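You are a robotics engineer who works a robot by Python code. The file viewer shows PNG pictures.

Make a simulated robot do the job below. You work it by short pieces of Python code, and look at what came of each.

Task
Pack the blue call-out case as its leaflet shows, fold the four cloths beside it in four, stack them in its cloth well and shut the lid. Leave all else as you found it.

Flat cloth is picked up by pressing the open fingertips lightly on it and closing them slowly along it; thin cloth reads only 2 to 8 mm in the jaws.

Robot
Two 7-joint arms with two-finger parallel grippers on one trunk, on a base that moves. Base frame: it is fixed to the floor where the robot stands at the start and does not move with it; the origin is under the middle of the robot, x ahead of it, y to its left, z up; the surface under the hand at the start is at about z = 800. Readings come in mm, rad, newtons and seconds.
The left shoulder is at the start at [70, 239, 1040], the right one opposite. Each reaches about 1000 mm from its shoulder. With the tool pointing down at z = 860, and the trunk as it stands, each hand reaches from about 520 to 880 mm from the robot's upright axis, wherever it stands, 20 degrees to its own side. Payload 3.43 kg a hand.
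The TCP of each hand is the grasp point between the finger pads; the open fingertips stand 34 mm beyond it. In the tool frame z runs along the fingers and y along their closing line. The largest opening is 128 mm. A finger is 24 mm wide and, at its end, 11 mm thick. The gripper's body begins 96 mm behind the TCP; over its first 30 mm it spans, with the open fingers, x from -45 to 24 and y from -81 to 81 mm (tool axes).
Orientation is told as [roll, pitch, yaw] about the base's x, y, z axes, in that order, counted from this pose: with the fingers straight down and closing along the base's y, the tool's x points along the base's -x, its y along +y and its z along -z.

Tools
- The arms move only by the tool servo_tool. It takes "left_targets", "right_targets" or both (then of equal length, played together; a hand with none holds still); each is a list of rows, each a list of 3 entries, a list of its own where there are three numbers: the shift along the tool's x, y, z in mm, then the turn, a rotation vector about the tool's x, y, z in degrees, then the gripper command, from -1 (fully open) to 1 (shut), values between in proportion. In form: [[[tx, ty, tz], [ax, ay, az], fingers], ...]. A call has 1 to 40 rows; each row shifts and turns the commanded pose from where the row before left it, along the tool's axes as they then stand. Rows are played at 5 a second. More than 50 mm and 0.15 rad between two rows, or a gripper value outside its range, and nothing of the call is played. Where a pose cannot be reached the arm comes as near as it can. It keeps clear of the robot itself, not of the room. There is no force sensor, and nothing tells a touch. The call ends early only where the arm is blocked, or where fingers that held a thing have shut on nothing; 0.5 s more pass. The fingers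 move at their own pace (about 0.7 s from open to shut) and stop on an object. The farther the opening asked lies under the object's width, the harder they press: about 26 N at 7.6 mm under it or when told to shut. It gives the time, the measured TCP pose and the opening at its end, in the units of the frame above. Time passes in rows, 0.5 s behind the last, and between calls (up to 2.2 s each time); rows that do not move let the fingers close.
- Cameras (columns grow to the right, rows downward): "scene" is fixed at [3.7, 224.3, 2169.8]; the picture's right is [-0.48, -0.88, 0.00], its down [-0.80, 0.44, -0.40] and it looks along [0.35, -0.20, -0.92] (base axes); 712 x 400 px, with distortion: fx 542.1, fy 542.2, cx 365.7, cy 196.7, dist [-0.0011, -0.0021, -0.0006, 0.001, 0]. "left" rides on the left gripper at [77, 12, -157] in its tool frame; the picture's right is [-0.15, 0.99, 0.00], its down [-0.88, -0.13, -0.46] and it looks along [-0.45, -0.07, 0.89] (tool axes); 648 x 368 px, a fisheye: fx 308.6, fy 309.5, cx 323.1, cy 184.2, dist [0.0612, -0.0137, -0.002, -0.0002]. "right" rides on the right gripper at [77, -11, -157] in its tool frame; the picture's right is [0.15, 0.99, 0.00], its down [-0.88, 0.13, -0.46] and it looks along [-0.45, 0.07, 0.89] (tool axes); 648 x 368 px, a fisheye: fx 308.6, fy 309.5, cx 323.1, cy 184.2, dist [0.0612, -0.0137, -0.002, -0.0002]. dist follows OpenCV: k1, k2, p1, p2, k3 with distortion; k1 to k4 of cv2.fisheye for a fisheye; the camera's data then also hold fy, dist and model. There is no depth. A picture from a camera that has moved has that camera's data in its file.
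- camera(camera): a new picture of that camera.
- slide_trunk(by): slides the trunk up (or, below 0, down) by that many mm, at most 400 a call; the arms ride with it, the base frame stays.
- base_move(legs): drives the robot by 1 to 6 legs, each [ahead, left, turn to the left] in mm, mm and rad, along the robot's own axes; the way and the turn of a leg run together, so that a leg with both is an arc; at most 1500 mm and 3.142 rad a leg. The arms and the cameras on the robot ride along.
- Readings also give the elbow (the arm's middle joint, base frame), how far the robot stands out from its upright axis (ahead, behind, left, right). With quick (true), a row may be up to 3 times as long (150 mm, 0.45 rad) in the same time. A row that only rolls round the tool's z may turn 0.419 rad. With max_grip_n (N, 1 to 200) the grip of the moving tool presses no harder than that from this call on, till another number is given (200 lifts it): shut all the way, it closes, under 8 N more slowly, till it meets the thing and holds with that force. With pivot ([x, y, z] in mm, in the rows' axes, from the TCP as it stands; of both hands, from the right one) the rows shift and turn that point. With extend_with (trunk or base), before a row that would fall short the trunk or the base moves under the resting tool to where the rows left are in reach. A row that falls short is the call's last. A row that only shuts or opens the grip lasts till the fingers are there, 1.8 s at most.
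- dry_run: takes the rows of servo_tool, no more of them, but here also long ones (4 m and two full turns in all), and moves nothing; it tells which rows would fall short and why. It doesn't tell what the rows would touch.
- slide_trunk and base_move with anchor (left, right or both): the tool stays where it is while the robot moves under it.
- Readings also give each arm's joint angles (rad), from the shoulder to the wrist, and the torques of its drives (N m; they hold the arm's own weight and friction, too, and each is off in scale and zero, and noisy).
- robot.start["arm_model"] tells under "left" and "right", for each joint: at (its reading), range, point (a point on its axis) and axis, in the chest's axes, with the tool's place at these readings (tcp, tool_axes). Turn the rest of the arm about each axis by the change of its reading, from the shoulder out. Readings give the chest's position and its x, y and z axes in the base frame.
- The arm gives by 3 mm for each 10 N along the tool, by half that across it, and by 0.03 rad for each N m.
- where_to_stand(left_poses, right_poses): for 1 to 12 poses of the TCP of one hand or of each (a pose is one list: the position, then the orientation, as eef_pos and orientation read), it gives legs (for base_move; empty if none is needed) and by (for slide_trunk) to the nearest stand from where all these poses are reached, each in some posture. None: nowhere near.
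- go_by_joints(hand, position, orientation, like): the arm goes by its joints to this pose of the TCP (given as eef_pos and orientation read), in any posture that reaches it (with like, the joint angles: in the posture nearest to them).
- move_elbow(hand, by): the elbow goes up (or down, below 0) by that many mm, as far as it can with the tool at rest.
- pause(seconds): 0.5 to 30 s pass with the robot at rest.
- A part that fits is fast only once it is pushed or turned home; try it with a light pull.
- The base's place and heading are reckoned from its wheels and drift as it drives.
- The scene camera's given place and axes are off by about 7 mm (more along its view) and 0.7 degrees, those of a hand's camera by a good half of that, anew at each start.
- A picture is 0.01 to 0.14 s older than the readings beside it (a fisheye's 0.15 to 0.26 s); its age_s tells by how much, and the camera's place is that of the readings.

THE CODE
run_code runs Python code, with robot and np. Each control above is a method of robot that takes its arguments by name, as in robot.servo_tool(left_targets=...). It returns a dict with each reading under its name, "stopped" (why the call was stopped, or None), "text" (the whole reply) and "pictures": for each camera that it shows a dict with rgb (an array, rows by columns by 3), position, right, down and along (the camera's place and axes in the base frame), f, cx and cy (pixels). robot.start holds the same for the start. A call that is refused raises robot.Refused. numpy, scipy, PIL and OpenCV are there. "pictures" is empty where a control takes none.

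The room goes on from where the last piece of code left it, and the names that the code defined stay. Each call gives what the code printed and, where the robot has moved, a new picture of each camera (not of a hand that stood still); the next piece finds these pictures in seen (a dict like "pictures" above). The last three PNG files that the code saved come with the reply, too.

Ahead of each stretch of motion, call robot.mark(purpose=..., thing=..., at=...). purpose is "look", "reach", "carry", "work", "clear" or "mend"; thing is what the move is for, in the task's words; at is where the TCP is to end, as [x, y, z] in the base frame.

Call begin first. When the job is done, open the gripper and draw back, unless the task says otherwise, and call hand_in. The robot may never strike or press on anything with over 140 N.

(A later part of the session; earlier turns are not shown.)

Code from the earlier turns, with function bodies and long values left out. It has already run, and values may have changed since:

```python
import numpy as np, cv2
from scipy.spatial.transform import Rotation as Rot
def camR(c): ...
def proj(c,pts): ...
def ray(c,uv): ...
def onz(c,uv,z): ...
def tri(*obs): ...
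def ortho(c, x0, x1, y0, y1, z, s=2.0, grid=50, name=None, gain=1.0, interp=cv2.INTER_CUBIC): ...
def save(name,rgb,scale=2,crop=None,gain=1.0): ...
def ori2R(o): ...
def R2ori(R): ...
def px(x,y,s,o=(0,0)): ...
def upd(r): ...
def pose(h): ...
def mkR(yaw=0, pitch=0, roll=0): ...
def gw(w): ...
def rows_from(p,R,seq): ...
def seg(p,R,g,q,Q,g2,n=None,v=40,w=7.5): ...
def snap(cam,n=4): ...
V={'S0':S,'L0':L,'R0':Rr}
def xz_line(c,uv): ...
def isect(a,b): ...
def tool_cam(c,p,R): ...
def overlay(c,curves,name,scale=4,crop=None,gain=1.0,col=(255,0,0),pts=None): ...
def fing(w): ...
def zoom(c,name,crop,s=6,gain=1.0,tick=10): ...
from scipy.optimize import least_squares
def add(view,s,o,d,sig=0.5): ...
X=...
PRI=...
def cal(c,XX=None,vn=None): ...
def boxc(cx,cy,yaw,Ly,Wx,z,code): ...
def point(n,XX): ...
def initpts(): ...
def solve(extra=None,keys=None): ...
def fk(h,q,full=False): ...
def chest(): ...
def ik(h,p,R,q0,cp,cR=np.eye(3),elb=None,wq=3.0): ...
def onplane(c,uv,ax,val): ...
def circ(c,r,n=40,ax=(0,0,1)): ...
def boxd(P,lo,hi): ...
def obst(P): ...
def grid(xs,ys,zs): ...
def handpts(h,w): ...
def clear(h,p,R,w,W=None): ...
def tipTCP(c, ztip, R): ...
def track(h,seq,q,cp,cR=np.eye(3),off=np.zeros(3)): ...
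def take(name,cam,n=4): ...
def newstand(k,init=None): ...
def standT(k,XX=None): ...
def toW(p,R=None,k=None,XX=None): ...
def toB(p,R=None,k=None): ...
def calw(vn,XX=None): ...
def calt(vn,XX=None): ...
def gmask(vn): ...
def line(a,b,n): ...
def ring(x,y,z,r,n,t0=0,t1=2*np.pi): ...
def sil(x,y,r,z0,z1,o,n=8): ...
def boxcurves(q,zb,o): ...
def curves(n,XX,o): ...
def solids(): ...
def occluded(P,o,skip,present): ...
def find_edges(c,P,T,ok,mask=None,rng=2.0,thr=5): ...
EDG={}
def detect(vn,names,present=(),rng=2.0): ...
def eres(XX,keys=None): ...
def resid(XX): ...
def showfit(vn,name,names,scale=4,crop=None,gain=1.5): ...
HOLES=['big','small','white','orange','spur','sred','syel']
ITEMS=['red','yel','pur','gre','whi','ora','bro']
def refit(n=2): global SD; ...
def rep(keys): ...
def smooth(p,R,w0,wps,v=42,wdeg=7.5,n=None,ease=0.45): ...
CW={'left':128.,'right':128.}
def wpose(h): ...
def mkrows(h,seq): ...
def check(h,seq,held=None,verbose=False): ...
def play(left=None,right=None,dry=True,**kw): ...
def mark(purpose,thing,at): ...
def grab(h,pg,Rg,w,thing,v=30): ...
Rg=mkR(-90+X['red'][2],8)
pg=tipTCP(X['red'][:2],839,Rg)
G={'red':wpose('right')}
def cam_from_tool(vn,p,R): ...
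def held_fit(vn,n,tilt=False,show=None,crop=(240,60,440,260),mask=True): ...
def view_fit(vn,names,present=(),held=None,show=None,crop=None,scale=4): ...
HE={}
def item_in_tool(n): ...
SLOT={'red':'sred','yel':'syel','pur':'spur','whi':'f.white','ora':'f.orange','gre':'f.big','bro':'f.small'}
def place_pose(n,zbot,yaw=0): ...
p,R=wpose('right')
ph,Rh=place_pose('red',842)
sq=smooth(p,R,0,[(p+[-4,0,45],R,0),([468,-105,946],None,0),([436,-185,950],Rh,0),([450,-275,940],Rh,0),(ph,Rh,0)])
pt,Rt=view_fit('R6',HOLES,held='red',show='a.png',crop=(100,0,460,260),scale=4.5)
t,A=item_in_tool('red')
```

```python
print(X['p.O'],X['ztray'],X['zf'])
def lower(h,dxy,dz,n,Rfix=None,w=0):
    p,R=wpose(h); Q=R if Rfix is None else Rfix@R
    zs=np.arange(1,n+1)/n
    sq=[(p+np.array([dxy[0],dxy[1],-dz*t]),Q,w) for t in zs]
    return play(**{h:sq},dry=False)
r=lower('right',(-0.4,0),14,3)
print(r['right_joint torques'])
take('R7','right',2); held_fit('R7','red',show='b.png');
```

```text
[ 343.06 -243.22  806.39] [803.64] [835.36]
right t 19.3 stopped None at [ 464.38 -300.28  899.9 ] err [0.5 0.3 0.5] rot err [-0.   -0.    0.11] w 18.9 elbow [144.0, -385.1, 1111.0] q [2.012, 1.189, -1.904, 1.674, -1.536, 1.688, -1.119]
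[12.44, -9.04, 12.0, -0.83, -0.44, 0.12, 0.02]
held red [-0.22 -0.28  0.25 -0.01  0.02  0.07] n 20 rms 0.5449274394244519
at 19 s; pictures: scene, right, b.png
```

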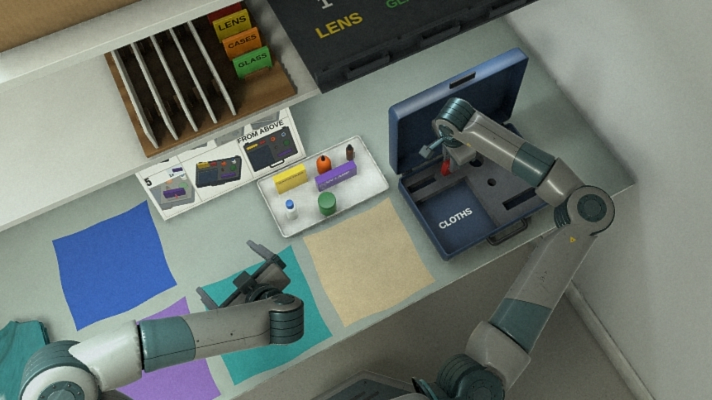

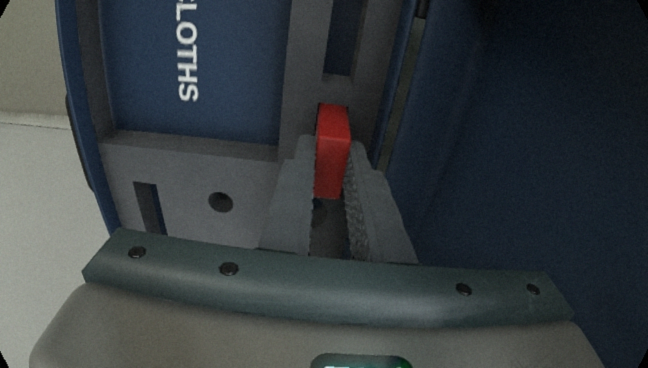

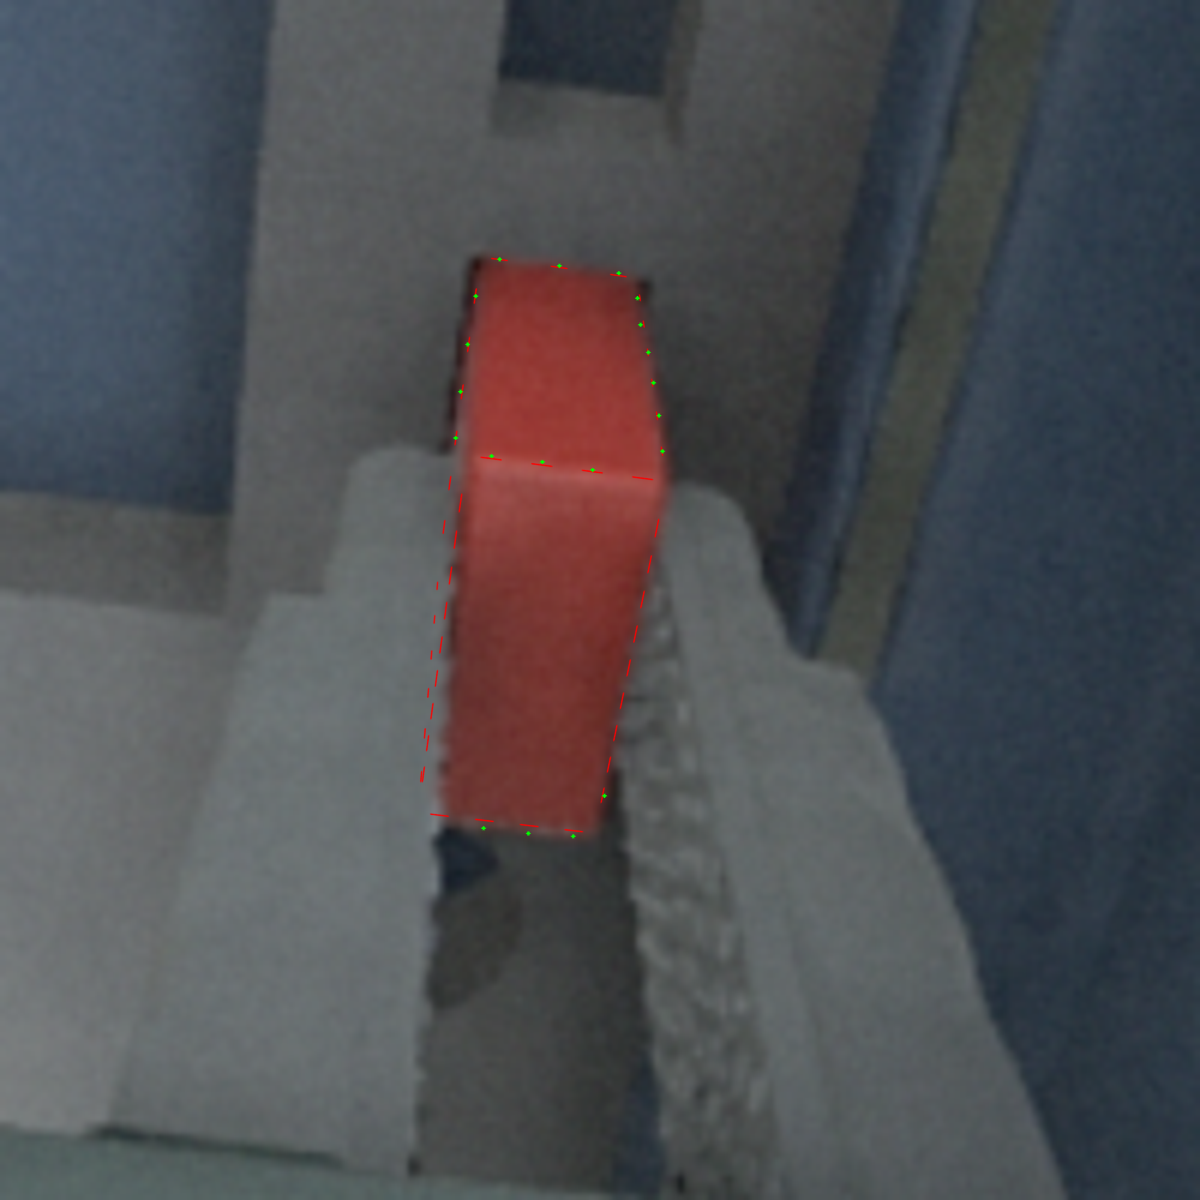

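```python
r=lower('right',(-0.3,0),26,3)
print(r['right_joint torques'])
take('R8','right',2); held_fit('R8','red'); pt,Rt=view_fit('R8',HOLES,held='red'); print('bottom',pt+Rt@t)
```

```text
right t 20.4 stopped None at [ 464.18 -299.68  878.6 ] err [0.1 0.6 4.7] rot err [-0.06 -0.28 -0.07] w 18.9 elbow [144.0, -387.0, 1102.0] q [1.97, 1.197, -1.908, 1.688, -1.559, 1.646, -1.108]
[8.83, -8.07, 6.86, -0.02, 0.53, -0.05, -0.06]
held red [-0.15 -0.54  0.17 -0.03  0.01  0.56] n 14 rms 0.7662230251082072
view R8 [-0.32  0.04 -0.15 -0.06  0.02  0.14] n 49 rms 0.4346136962992205 tool off [-0.13 -0.07 -0.06]
bottom [ 464.4  -303.63  807.49]
at 20 s; pictures: scene, right
```

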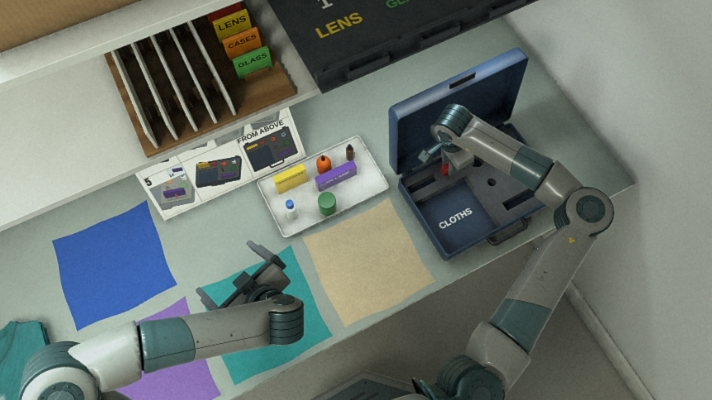

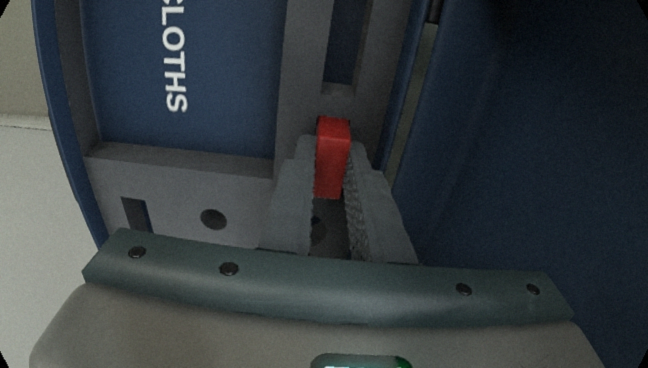

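```python
mark('work','red box of the kit (light pull)',wpose('right')[0]+[0,0,3])
r=lower('right',(0,0),-7.5,2)
print(r['right_joint torques'])
take('R9','right',2); held_fit('R9','red'); pt,Rt=view_fit('R9',HOLES,held='red'); print('bottom',pt+Rt@t)
```

```text
right t 21.4 stopped None at [ 464.48 -300.18  881.1 ] err [ 0.3 -0.5 -5. ] rot err [0.06 0.28 0.07] w 18.9 elbow [144.0, -386.0, 1107.0] q [2.005, 1.192, -1.944, 1.682, -1.543, 1.642, -1.112]
[13.07, -9.29, 12.43, -0.46, -0.28, 0.25, 0.0]
held red [ 0.01 -0.62  0.14 -0.03 -0.01  0.26] n 12 rms 0.6068778648023789
view R9 [-0.18 -1.12 -1.48  0.01 -0.03  0.08] n 49 rms 0.38649793693142587 tool off [ 0.02 -1.08 -1.48]
bottom [ 464.56 -304.99  808.56]
at 21 s; pictures: scene
```

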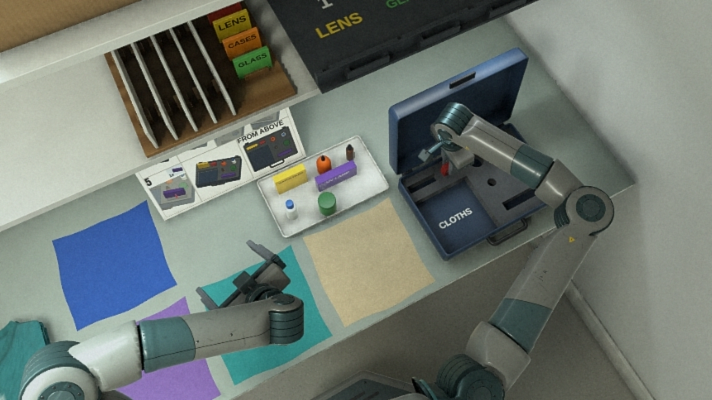

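```python
def shift(a,b,box):
    x0,y0,x1,y1=box; g=lambda c:cv2.GaussianBlur(cv2.cvtColor(c['rgb'],cv2.COLOR_RGB2GRAY).astype(np.float32),(0,0),0.8)[y0:y1,x0:x1]
    M=np.eye(2,3,dtype=np.float32)
    try: cc,M=cv2.findTransformECC(g(a),g(b),M,cv2.MOTION_TRANSLATION,(3,100,1e-6),None,1)
    except Exception as e: return None
    return M[:,2]
c8=cam_from_tool('R8',*toW(*V['R8']['tool'])); c9=cam_from_tool('R9',*toW(*V['R9']['tool']))
for nm,box,z in [('text',(155,50,195,120),807),('small',(192,200,235,238),835.4),('yslot',(315,65,365,105),830),('well',(250,140,285,165),820),('handle',(25,90,75,150),830),('floor',(0,90,30,140),800)]:
    u=np.array([(box[0]+box[2])/2,(box[1]+box[3])/2]); print(nm,shift(V['R8'],V['R9'],box),proj(c9,onz(c8,u,z))-u)
take('S3','scene',6)
print(shift(V['S2'],V['S3'],(420,225,470,265)),shift(V['S2'],V['S3'],(490,40,535,80)))
```

```text
text [ 0.79 -1.59] [ 1.76 -1.62]
small [-0.06 -1.92] [ 0.78 -2.5 ]
yslot [-0.37 -1.74] [-0.19 -1.67]
well [-0.22 -1.49] [ 0.57 -2.09]
handle [ 1.84 -0.36] [ 2.59 -2.21]
floor [ 2.11 -0.29] [ 2.6  -1.91]
[ 0.07 -0.47] [-0.02  0.03]
at 21 s; pictures: none, as the robot has not moved
```

```python
def floorcurve(n,z):
    if n in('spur','sred','syel'):
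        P=[np.r_[point(n+'.t'+k,X)[:2],z] for k in('NR','NL','FL','FR')]; out=[line(P[i],P[(i+1)%4],12 if i%2==0 else 6) for i in range(4)]
    else: out=[ring(*X['f.'+n],z,X['r.'+n][0],30)]
    return np.concatenate([c[0] for c in out]),np.concatenate([c[1] for c in out])
def inside(n,Q,m=1.5):
    if n in('spur','sred','syel'): q=X[n]; return (abs(Q[:,0]-q[0])<q[3]/2-m)&(abs(Q[:,1]-q[1])<q[2]/2-m)
    return np.hypot(*(Q[:,:2]-X['f.'+n]).T)<X['r.'+n][0]-m
for vn in['L0','R1','R2','R3','R6']:
    c=calw(vn); o=np.asarray(c['position']); m=gmask(vn)
    for n in['big','orange','spur','syel','sred']:
        if vn=='R6' and n in('sred','orange'): continue
        z=807.
        for it in range(2):
            P,T=floorcurve(n,z); Q=P+(o-P)*((X['zf'][0]-z)/(o[2]-z)); ok=inside(n,Q,3)
            i,uv,nr=find_edges(c,P,T,ok,m,2.5,thr=2.5)
            if len(i)<4: break
            s=least_squares(lambda e:((proj(c,floorcurve(n,e[0])[0][i])-uv)*nr).sum(1),[z],loss='soft_l1'); z=s.x[0]
        else: print(vn,n,round(z,1),len(i),'px/mm',np.abs(s.jac).mean().round(2))
```

```text
L0 big 806.9 7 px/mm 0.39
L0 orange 807.6 8 px/mm 0.38
L0 spur 808.2 14 px/mm 0.19
L0 syel 809.0 13 px/mm 0.21
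L0 sred 807.8 10 px/mm 0.23
R1 big 809.1 4 px/mm 0.18
R1 orange 807.9 6 px/mm 0.23
R1 spur 808.2 6 px/mm 0.22
R2 big 807.5 6 px/mm 0.38
R2 spur 808.0 16 px/mm 0.24
R3 syel 807.7 14 px/mm 0.21
R3 sred 807.1 8 px/mm 0.23
R6 spur 807.6 9 px/mm 0.45
R6 syel 808.6 5 px/mm 0.29
at 21 s; pictures: none, as the robot has not moved
```

```python
ZFL=807.6
mark('work','red box of the kit (press home)',wpose('right')[0]-[0,0,2.5])
r=lower('right',(0,0),4.5,1)
def release(h,w,up,thing,back=(0,0)):
    p,R=wpose(h); e=p+np.r_[back,up]
    sq=[(p,R,w)]+smooth(p,R,w,[(p+[0,0,up*0.6],R,w),(e,R,w)],ease=0.1)
    mark('clear',thing,e); return play(**{h:sq},dry=False)
r=release('right',30,48,'red box of the kit',(-5,0))
```

```text
right t 21.8 stopped None at [ 464.58 -300.48  878.6 ] err [ 0.1 -0.3  2. ] rot err [0. 0. 0.] w 18.9 elbow [144.0, -386.0, 1106.0] q [2.0, 1.192, -1.944, 1.684, -1.545, 1.637, -1.112]
right t 23.3 stopped None at [ 458.98 -300.3   924.  ] err [-0.6   0.18 -2.6 ] rot err [ 0.    0.   -0.11] w 29.8 elbow [140.0, -386.0, 1118.0] q [2.058, 1.19, -1.897, 1.674, -1.515, 1.733, -1.122]
at 23 s; pictures: scene, right
```

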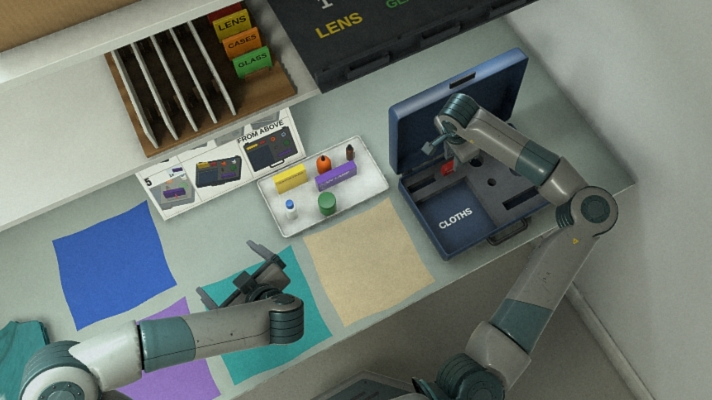

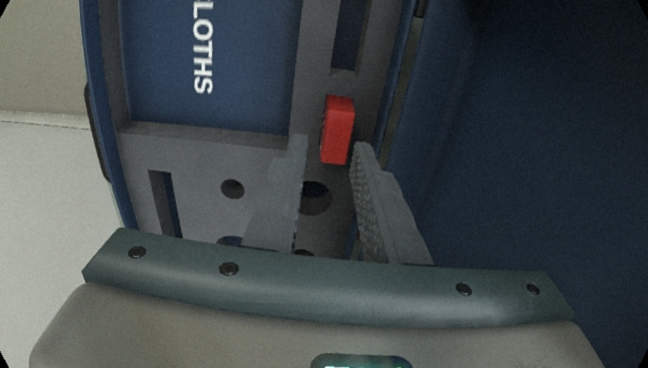

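```python
ITEMS_T=['yel','pur','gre','whi','ora','bro']
Rg=mkR(X['yel'][2],20); pg=tipTCP(X['yel'][:2],856,Rg); print(pg)
sq=smooth(*wpose('right'),30,[([425,-215,952],mkR(-80,10),40),([440,-70,962],mkR(-45,15),70),([535,55,950],mkR(-12,20),100),(pg+[-10,0,42],Rg,106)],v=46,wdeg=8)
m=check('right',sq); print(len(sq))
assert min(m.values())>10
mark('reach','yellow box of the kit',pg)
r=play(right=sq)
take('R10','right')
view_fit('R10',ITEMS_T,ITEMS_T,show='a.png',crop=(150,0,520,260));
```

```text
[636.56  89.68 892.05]
right clear {'lid': 18, 'shelf': 50, 'wall': 302, 'leaf': 105, 'rim': 47} ikerr 0.0 end q [ 1.88  0.51 -1.74  1.56 -1.61  1.39 -2.06] elbow [ 346. -181. 1151.]
15
right t 27.2 stopped None at [625.98  91.02 934.9 ] err [-0.59  1.34  0.85] rot err [-0.01 -0.4   0.1 ] w 104.0 elbow [341.0, -181.0, 1157.0] q [1.89, 0.51, -1.752, 1.578, -1.611, 1.377, -2.047]
view R10 [ 0.71  2.39 -0.53  0.01  0.01 -0.02] n 163 rms 0.5799770031274551 tool off [ 0.69  2.38 -0.55]
at 27 s; pictures: scene, right, a.png
```

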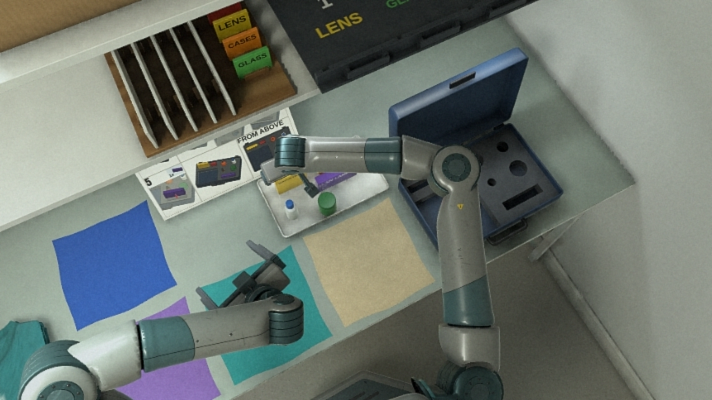

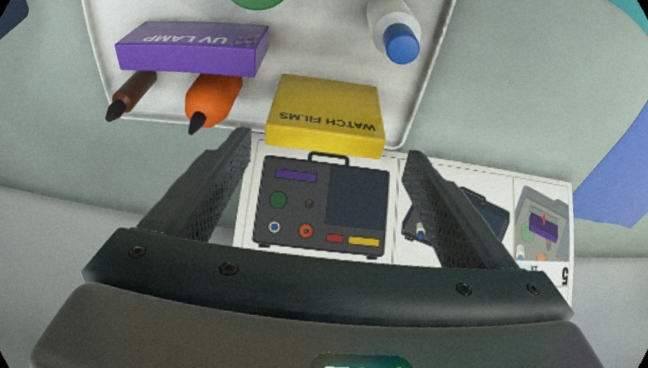

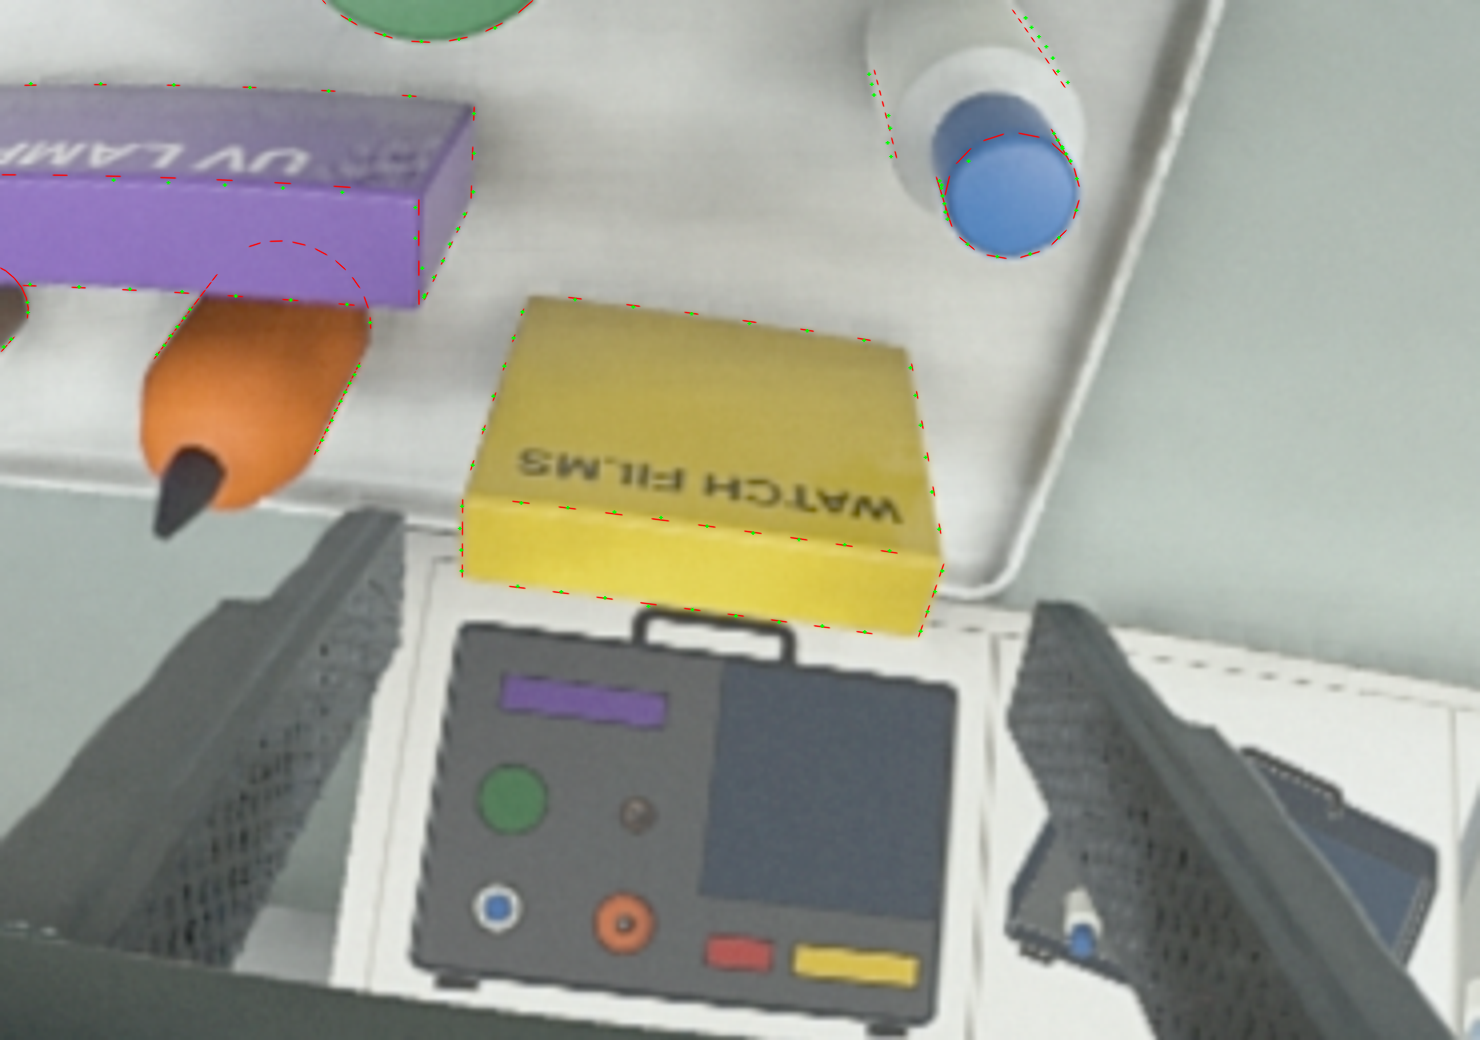

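```python
for k in list(EDG):
    if k[0] in('R8','R9'): EDG.pop(k)
for k in('v.R5','v.R7','v.R8','v.R9'): X.pop(k,None); PRI.pop(k,None)
for k in PRI:
    if k[:2]=='v.': PRI[k]=(np.zeros(6),np.array([.8,.8,.8,.12,.12,.12]))
USE={'R10':(ITEMS_T,ITEMS_T)}
refit(1)
rep(['left','right','b1','zt','zf','ztray','cyaw']+ITEMS+['spur','sred','syel']+[k for k in X if k[:2]=='v.'])
```

```text
edges 1873 rms px 0.3480452598315533 t 20.519155263900757
left [ 1.99  0.37  4.22 -0.07  0.12 -0.11] [0.3  0.57 0.81 0.1  0.08 0.07]
right [-3.24  2.09  0.26  0.06 -0.32  0.42] [0.29 0.57 0.81 0.09 0.07 0.08]
b1 [-0.03  0.44  0.22] [0.75 0.81 0.1 ]
zt [799.16] [1.22]
zf [835.36] [1.]
ztray [803.86] [1.01]
cyaw [-0.03] [0.14]
red [555.97 -89.38  -1.76  43.1   19.44 859.85] [0.82 0.64 0.41 0.22 0.22 0.96]
yel [644.77  89.22  -1.28  87.09  19.86 881.96] [1.   0.75 0.22 0.23 0.2  0.93]
pur [600.38 -24.97  -1.   115.39  23.4  854.18] [0.89 0.67 0.15 0.27 0.15 0.96]
gre [537.39  34.39  23.58 858.37] [0.87 0.68 0.09 0.92]
whi [565.28 126.15  15.46 865.17   9.79 885.09] [0.96 0.74 0.11 3.   0.07 0.9 ]
ora [645.08 -11.17  19.84 855.  ] [0.97 0.7  0.08 3.  ]
bro [643.54 -91.45  10.64 858.  ] [0.93 0.69 0.08 3.  ]
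spur [ 300.67 -432.83  117.92   25.65] [0.82 0.71 0.35 0.18]
sred [ 464.14 -303.95   45.23   21.74] [0.77 0.63 0.4  0.24]
syel [ 464.3  -220.84   89.54   21.77] [0.75 0.6  0.36 0.17]
v.L1 [-0.09 -0.16  0.1   0.03 -0.    0.01] [0.66 0.63 0.55 0.08 0.09 0.09]
v.L0 [ 0.22  0.54  0.15 -0.06 -0.02  0.01] [0.63 0.62 0.46 0.08 0.09 0.08]
v.R1 [-0.27 -0.39  0.35 -0.06  0.05  0.01] [0.69 0.72 0.59 0.08 0.1  0.09]
v.R2 [-0.01 -0.17 -0.67  0.02  0.02 -0.04] [0.66 0.67 0.62 0.09 0.09 0.08]
v.L2 [ 0.39 -0.49 -0.15  0.08  0.04  0.  ] [0.69 0.71 0.64 0.09 0.09 0.09]
v.R3 [ 0.07 -0.56 -0.3   0.03 -0.    0.03] [0.58 0.64 0.52 0.08 0.08 0.07]
v.R4 [-0.69 -0.08  0.84 -0.06  0.06 -0.14] [0.6  0.57 0.55 0.1  0.1  0.1 ]
v.R6 [-0.1   0.19  0.2  -0.04  0.01  0.08] [0.58 0.61 0.57 0.1  0.1  0.09]
v.R10 [ 0.3   1.41 -0.22  0.04 -0.01  0.02] [0.57 0.68 0.47 0.09 0.09 0.08]
at 27 s; pictures: none, as the robot has not moved
```

```python
def toff(vn):
    c=calw(vn); t=calt(vn); R=camR(c).T@camR(t); p=c['position']-R@t['position']; return p-toW(V[vn]['tool'][0],k=V[vn]['stand'])
off=toff('R10'); Rg=mkR(X['yel'][2],20); pg=tipTCP(X['yel'][:2],856,Rg)
r=grab('right',pg-off,Rg,104,'yellow box of the kit')
take('R11','right'); G['yel']=view_fit('R11',ITEMS_T[1:],ITEMS_T)
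HE['yel']=held_fit('R11','yel',show='b.png',crop=(220,50,450,230))
t,A=item_in_tool('yel'); print(t,A)
```

```text
right t 29.1 stopped None at [636.06  86.65 892.2 ] err [-0.18 -1.21 -0.04] rot err [0.12 0.4  0.16] w 87.0 elbow [348.0, -181.0, 1133.0] q [1.827, 0.51, -1.77, 1.555, -1.649, 1.333, -2.058]
view R11 [ 0.03  1.17 -0.68  0.03 -0.07 -0.  ] n 116 rms 0.5916996464003939 tool off [ 0.16  1.23 -0.53]
held yel [ 0.31 -1.89  0.48  0.01  0.06 -0.2 ] n 33 rms 0.6750006326704256
[21.03 -0.59 85.22] [[-0.94 -0.01 -0.34]
 [-0.01  1.    0.  ]
 [ 0.34  0.   -0.94]]
at 29 s; pictures: scene, right, b.png
```

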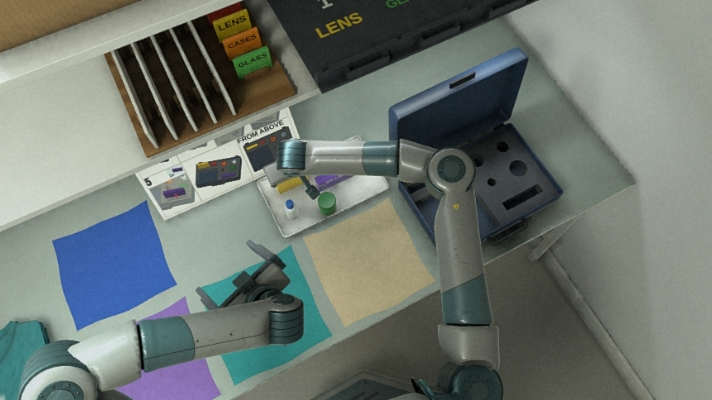

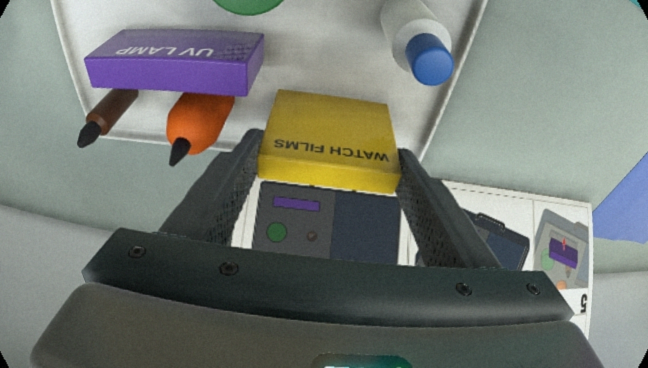

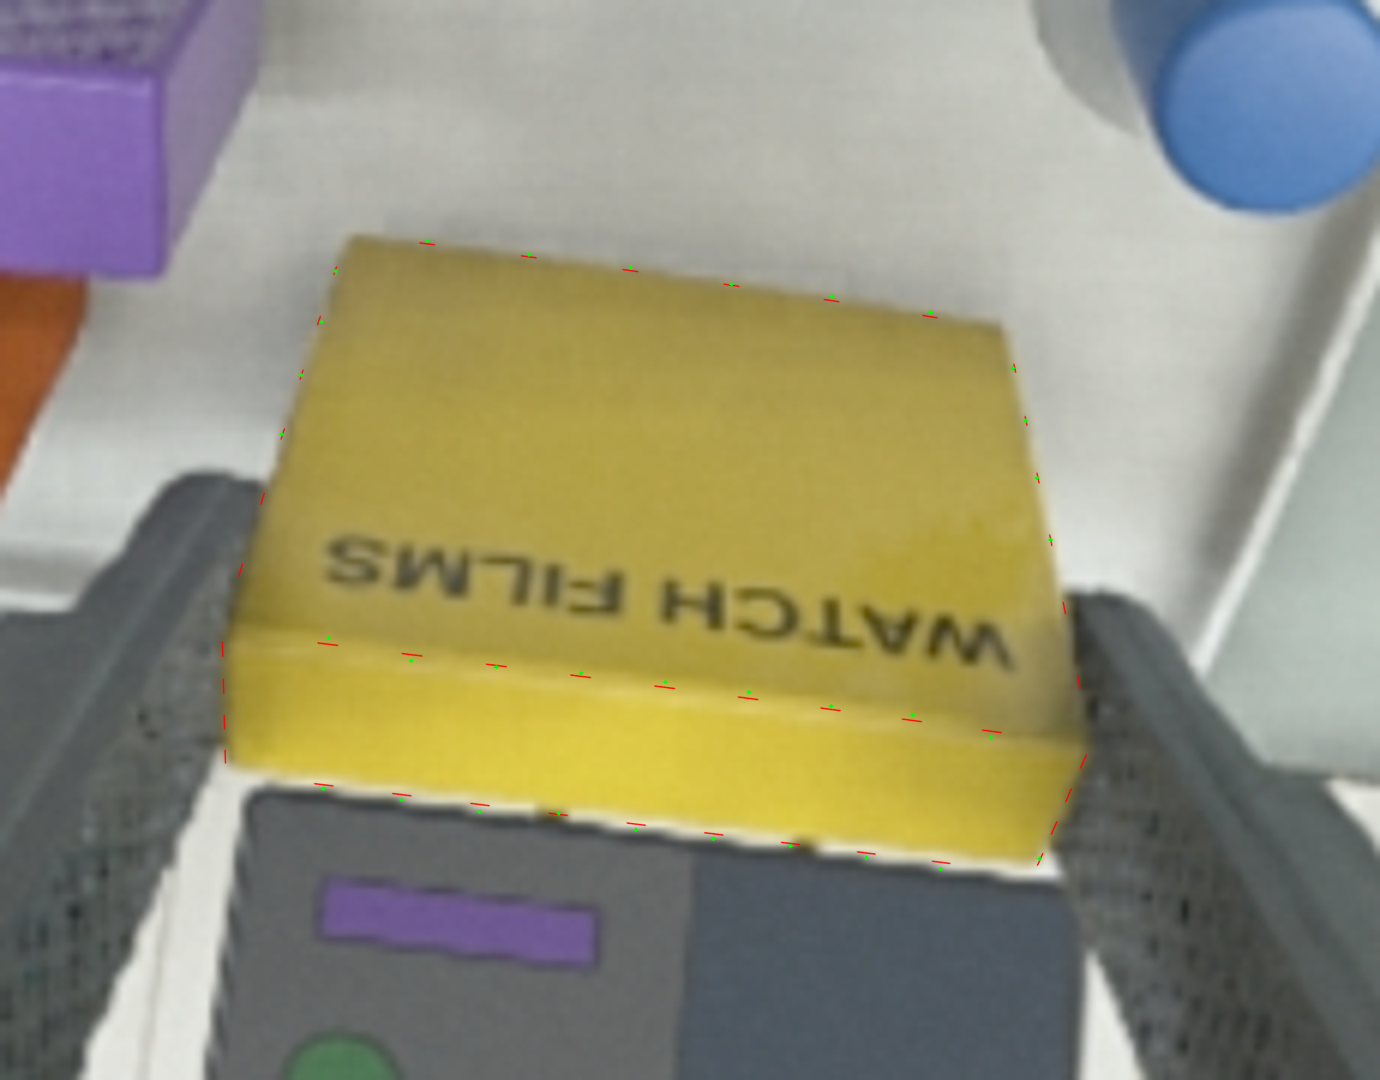

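```python
CMD={h:wpose(h) for h in('left','right')}
def cpose(h): return CMD[h][0].copy(),CMD[h][1].copy()
def mkrows(h,seq):
    p,R=CMD[h]; return rows_from(p,R,[(a,b,gw(w)) for a,b,w in seq])
def play(left=None,right=None,dry=True,free=True,**kw):
    a={}
    if left: a['left_targets']=mkrows('left',left)
    if right: a['right_targets']=mkrows('right',right)
    if dry:
        d=robot.dry_run(**a)['text']
        if 'every row is in reach' not in d: print('DRY:',d); raise RuntimeError('not in reach')
    r=upd(robot.servo_tool(**a,**kw))
    for h,s in(('left',left),('right',right)):
        if s:
            CW[h]=s[-1][2]; p,R=wpose(h); e=p-s[-1][0]; er=Rot.from_matrix(R@s[-1][1].T).as_rotvec()
            k=1. if r['stopped'] else (0.3 if free and np.linalg.norm(e)<2.5 else 0.)
            CMD[h]=(np.asarray(s[-1][0])+k*e,Rot.from_rotvec(k*er).as_matrix()@s[-1][1])
            print(h,'t',r['time_s'],'stopped',r['stopped'],'at',p,'err',e,'rot err',np.degrees(er),'w',r[h+'_width'],'elbow',r[h+'_elbow'],'q',r[h+'_joint angles'])
    return r
def hover_check(vn,n,crop=(120,0,520,260),hc=(220,50,450,230),present=()):
    take(vn,'right')
    e=held_fit(vn,n,show='b.png',crop=hc); HE[n]=e
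    pt,Rt=view_fit(vn,[k for k in HOLES if k not in FULL],present,held=n,show='a.png',crop=crop,scale=4)
    t,A=item_in_tool(n); b=pt+Rt@t; B=Rt@A
    d=X[SLOT[n]][:2]-b[:2]; print('bottom',b,'needs',d,'item turn (deg about x,y,z)',np.degrees(Rot.from_matrix(B).as_rotvec()))
    return b,B,d
FULL=['sred']
HE['yel'][0]=0
ph,Rh=place_pose('yel',842); print(ph,np.degrees(R2ori(Rh)))
p,R=cpose('right')
sq=smooth(p,R,0,[(p+[-5,-4,42],R,0),([602,56,960],None,0),([535,15,968],Rh,0),([445,-105,962],Rh,0),([442,-195,950],Rh,0),(ph,Rh,0)])
m=check('right',sq,held=87); print(len(sq)); assert min(m.values())>10
mark('carry','yellow box of the kit',place_pose('yel',ZFL)[0])
r=play(right=sq)
b,B,d=hover_check('R12','yel')
```

```text
[ 455.66 -220.49  929.32] [  0.14 -19.72   0.28]
right clear {'lid': 40, 'shelf': 36, 'wall': 282, 'leaf': 91, 'rim': 39} ikerr 0.0 end q [ 2.    1.32 -1.76  2.01 -1.59  1.47 -2.46] elbow [  99. -407. 1090.]
12
right t 32.6 stopped None at [ 454.93 -220.64  928.8 ] err [-0.73 -0.15 -0.52] rot err [-0.02 -0.17  0.05] w 86.8 elbow [96.0, -407.0, 1090.0] q [1.981, 1.323, -1.731, 2.012, -1.6, 1.471, -2.456]
held yel [-0.14 -1.49  0.54  0.02  0.59 -0.06] n 32 rms 0.5450293683033418
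view R12 [ 0.06  0.03 -0.15  0.03  0.01 -0.04] n 48 rms 0.22758189976470924 tool off [ 0.05  0.01 -0.16]
bottom [ 463.72 -220.57  841.4 ] needs [ 0.58 -0.27] item turn (deg about x,y,z) [0.01 0.38 0.1 ]
at 33 s; pictures: scene, right, b.png, a.png
```

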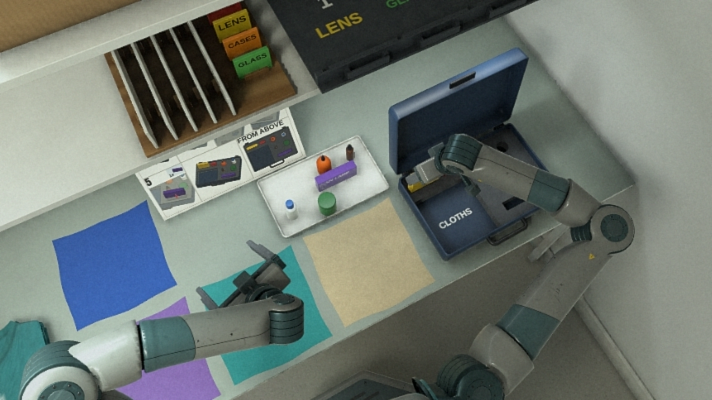

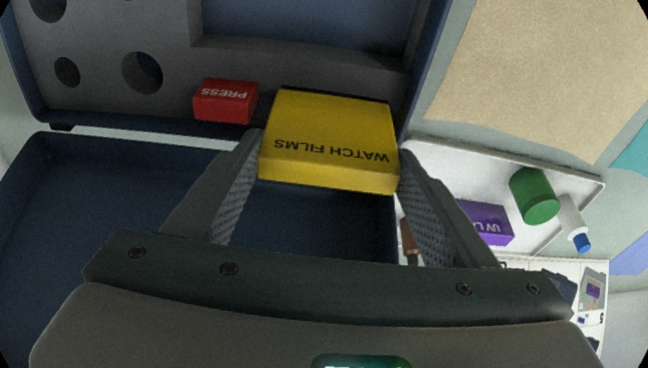

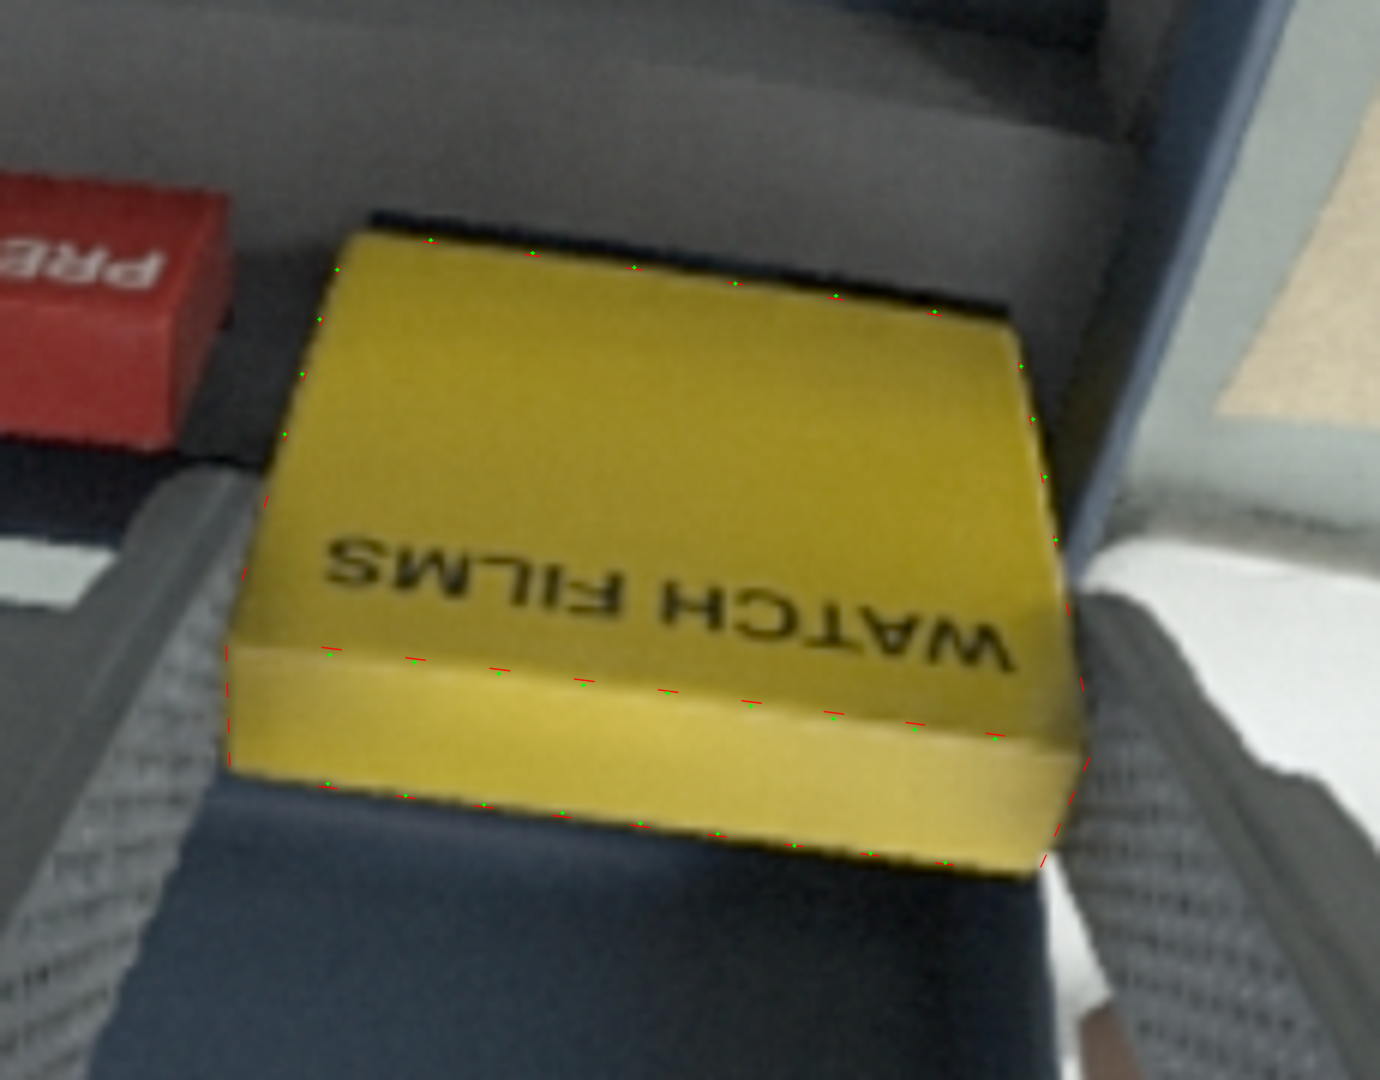

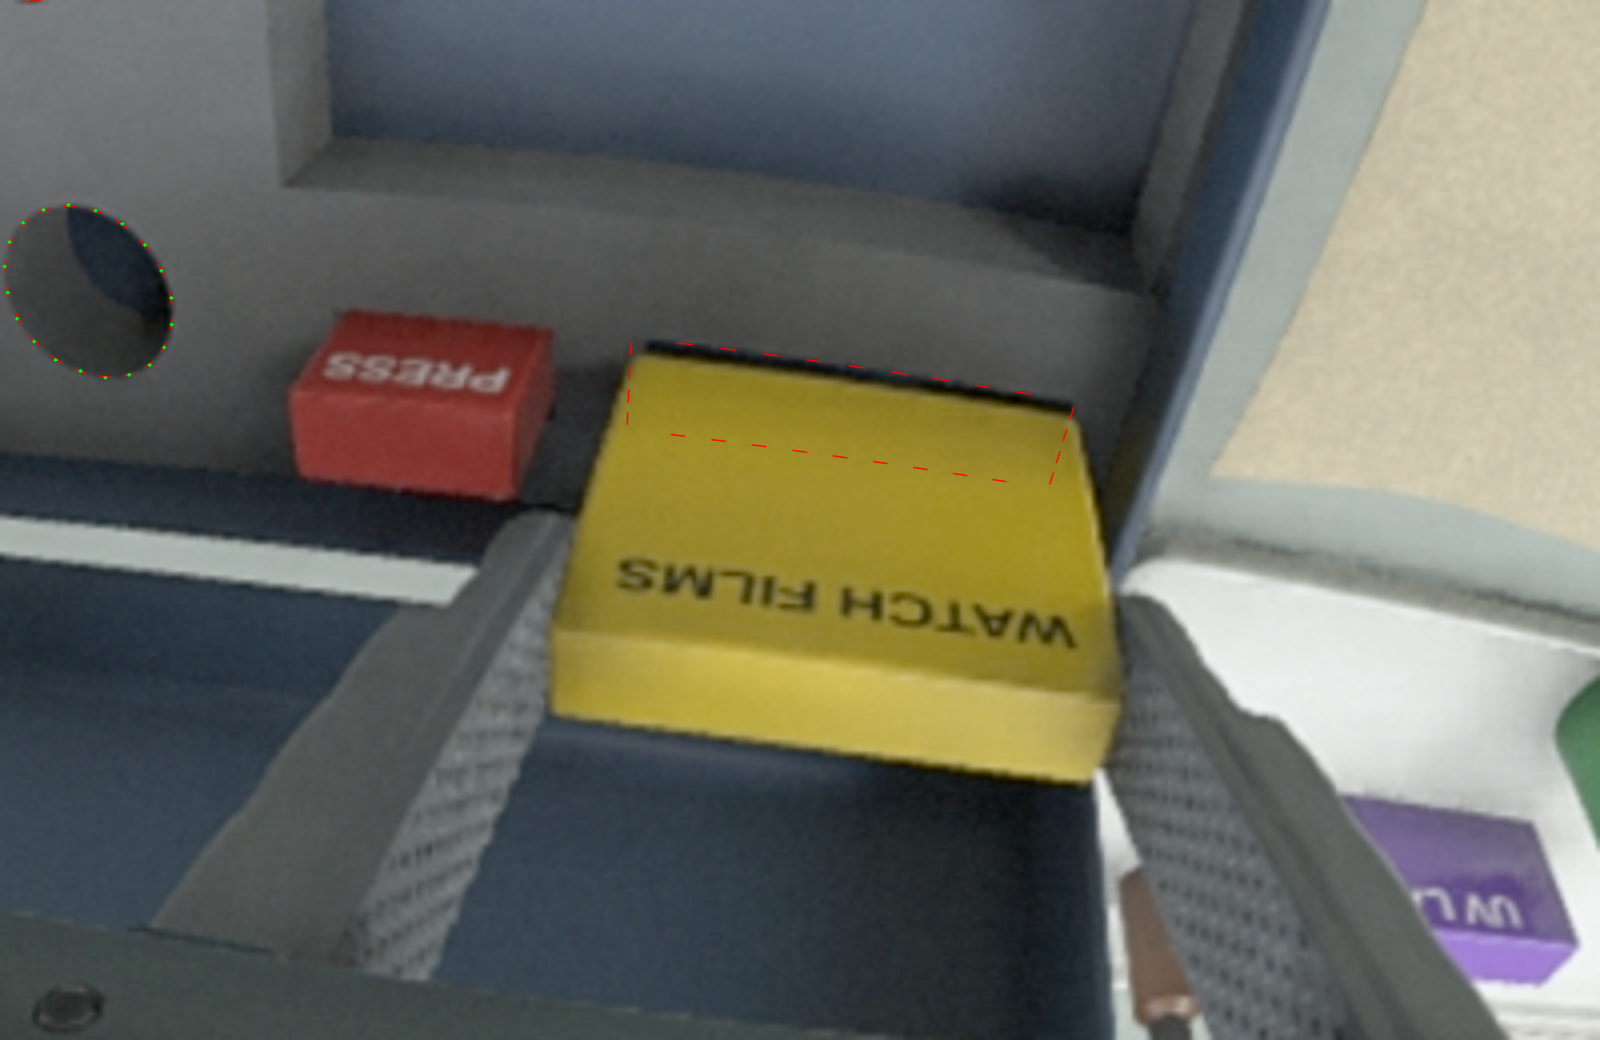

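```python
def insert(n,b,d,h='right',press=2.0):
    p,R=cpose(h); z0=wpose(h)[0][2]; d3=np.r_[d,0]
    dz=b[2]-(X['zf'][0]-6)
    r=play(**{h:[(p+d3-[0,0,dz*0.25],R,0),(p+d3-[0,0,dz*0.6],R,0),(p+d3-[0,0,dz],R,0)]},dry=False,free=False)
    lag=wpose(h)[0][2]-(z0-dz); print('lag at mouth',lag,r[h+'_joint torques'])
    if lag>1.5 or r['stopped']: return False
    p,R=cpose(h); dz2=X['zf'][0]-6-ZFL+press
    r=play(**{h:[(p-[0,0,dz2*t],R,0) for t in(0.45,0.85,1)]},dry=False,free=False)
    zb=b[2]+wpose(h)[0][2]-z0; print('bottom now',zb,r[h+'_joint torques'])
    return abs(zb-ZFL)<1.6
def release(h,w,up,thing,back=(0,0)):
    p,R=cpose(h); p=np.r_[p[:2],max(p[2],wpose(h)[0][2]-0.5)]; e=p+np.r_[back,up]
    sq=[(p,R,w)]+smooth(p,R,w,[(p+[0,0,up*0.6],R,w),(e,R,w)],ease=0.1)
    mark('clear',thing,e); return play(**{h:sq},dry=False)
ok=insert('yel',b,d); print(ok)
take('R13','right',2); held_fit('R13','yel');
```

```text
right t 33.6 stopped None at [ 455.53 -220.34  917.6 ] err [-0.49  0.47  0.48] rot err [-0.23 -0.06 -0.05] w 86.8 elbow [96.0, -407.0, 1087.0] q [1.96, 1.325, -1.738, 2.019, -1.618, 1.452, -2.45]
lag at mouth 0.8412970896117713 [9.81, -7.93, 11.47, -0.74, -0.46, -0.64, -0.03]
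right t 34.6 stopped None at [ 455.23 -220.04  895.8 ] err [-0.8   0.77  2.44] rot err [-0.39 -0.35 -0.05] w 86.8 elbow [94.0, -408.0, 1083.0] q [1.955, 1.333, -1.794, 2.037, -1.655, 1.398, -2.436]
bottom now 808.4007908525466 [8.45, -8.83, 9.51, -0.15, 0.3, -0.45, -0.09]
True
held yel [ 0.75 -1.35  0.1   0.01  0.06  0.18] n 17 rms 0.6817933744562404
at 35 s; pictures: scene, right
```

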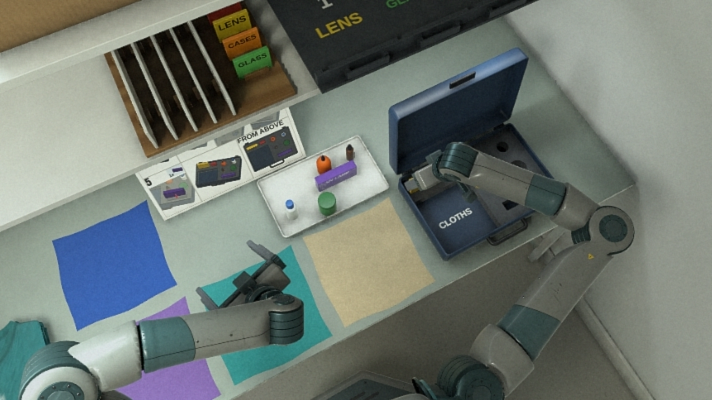

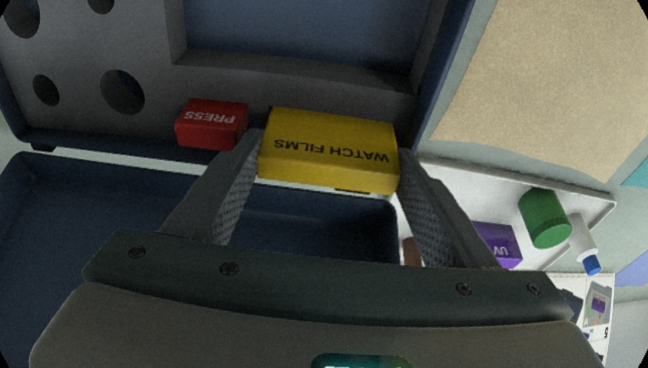

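```python
r=release('right',93.5,42,'yellow box of the kit',(-8,0))
FULL.append('syel'); ITEMS_T=['pur','gre','whi','ora','bro']
Rg=mkR(-20,12); pg=tipTCP(X['whi'][:2],841,Rg); print(pg)
sq=smooth(*cpose('right'),CW['right'],[([440,-130,950],mkR(-4,18),80),([490,50,950],mkR(-14,14),60),(pg+[-8,-3,52],Rg,52)],v=46,wdeg=8)
m=check('right',sq); print(len(sq))
assert min(m.values())>10
mark('reach','white bottle of the kit',pg)
r=play(right=sq)
take('R14','right')
view_fit('R14',ITEMS_T,ITEMS_T,show='a.png',crop=(100,0,470,260));
```

```text
right t 35.8 stopped None at [ 448.03 -219.97  936.9 ] err [ 0.    0.84 -0.4 ] rot err [-0.28 -0.12 -0.01] w 93.9 elbow [92.0, -408.0, 1092.0] q [2.007, 1.33, -1.735, 2.026, -1.588, 1.492, -2.45]
[560.59 127.85 876.75]
right clear {'lid': 53, 'shelf': 73, 'wall': 285, 'leaf': 159, 'rim': 53} ikerr 0.0 end q [ 1.91  0.45 -1.74  1.67 -1.48  1.52 -1.59] elbow [ 352. -159. 1165.]
10
right t 39.0 stopped None at [552.02 125.03 928.9 ] err [-0.57  0.17  0.15] rot err [-0.07 -0.19 -0.18] w 51.9 elbow [347.0, -159.0, 1171.0] q [1.92, 0.454, -1.751, 1.681, -1.48, 1.511, -1.585]
view R14 [ 0.33  2.08 -0.51 -0.01 -0.07  0.08] n 121 rms 0.5284820370950731 tool off [ 0.52  2.2  -0.38]
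at 39 s; pictures: scene, right, a.png
```

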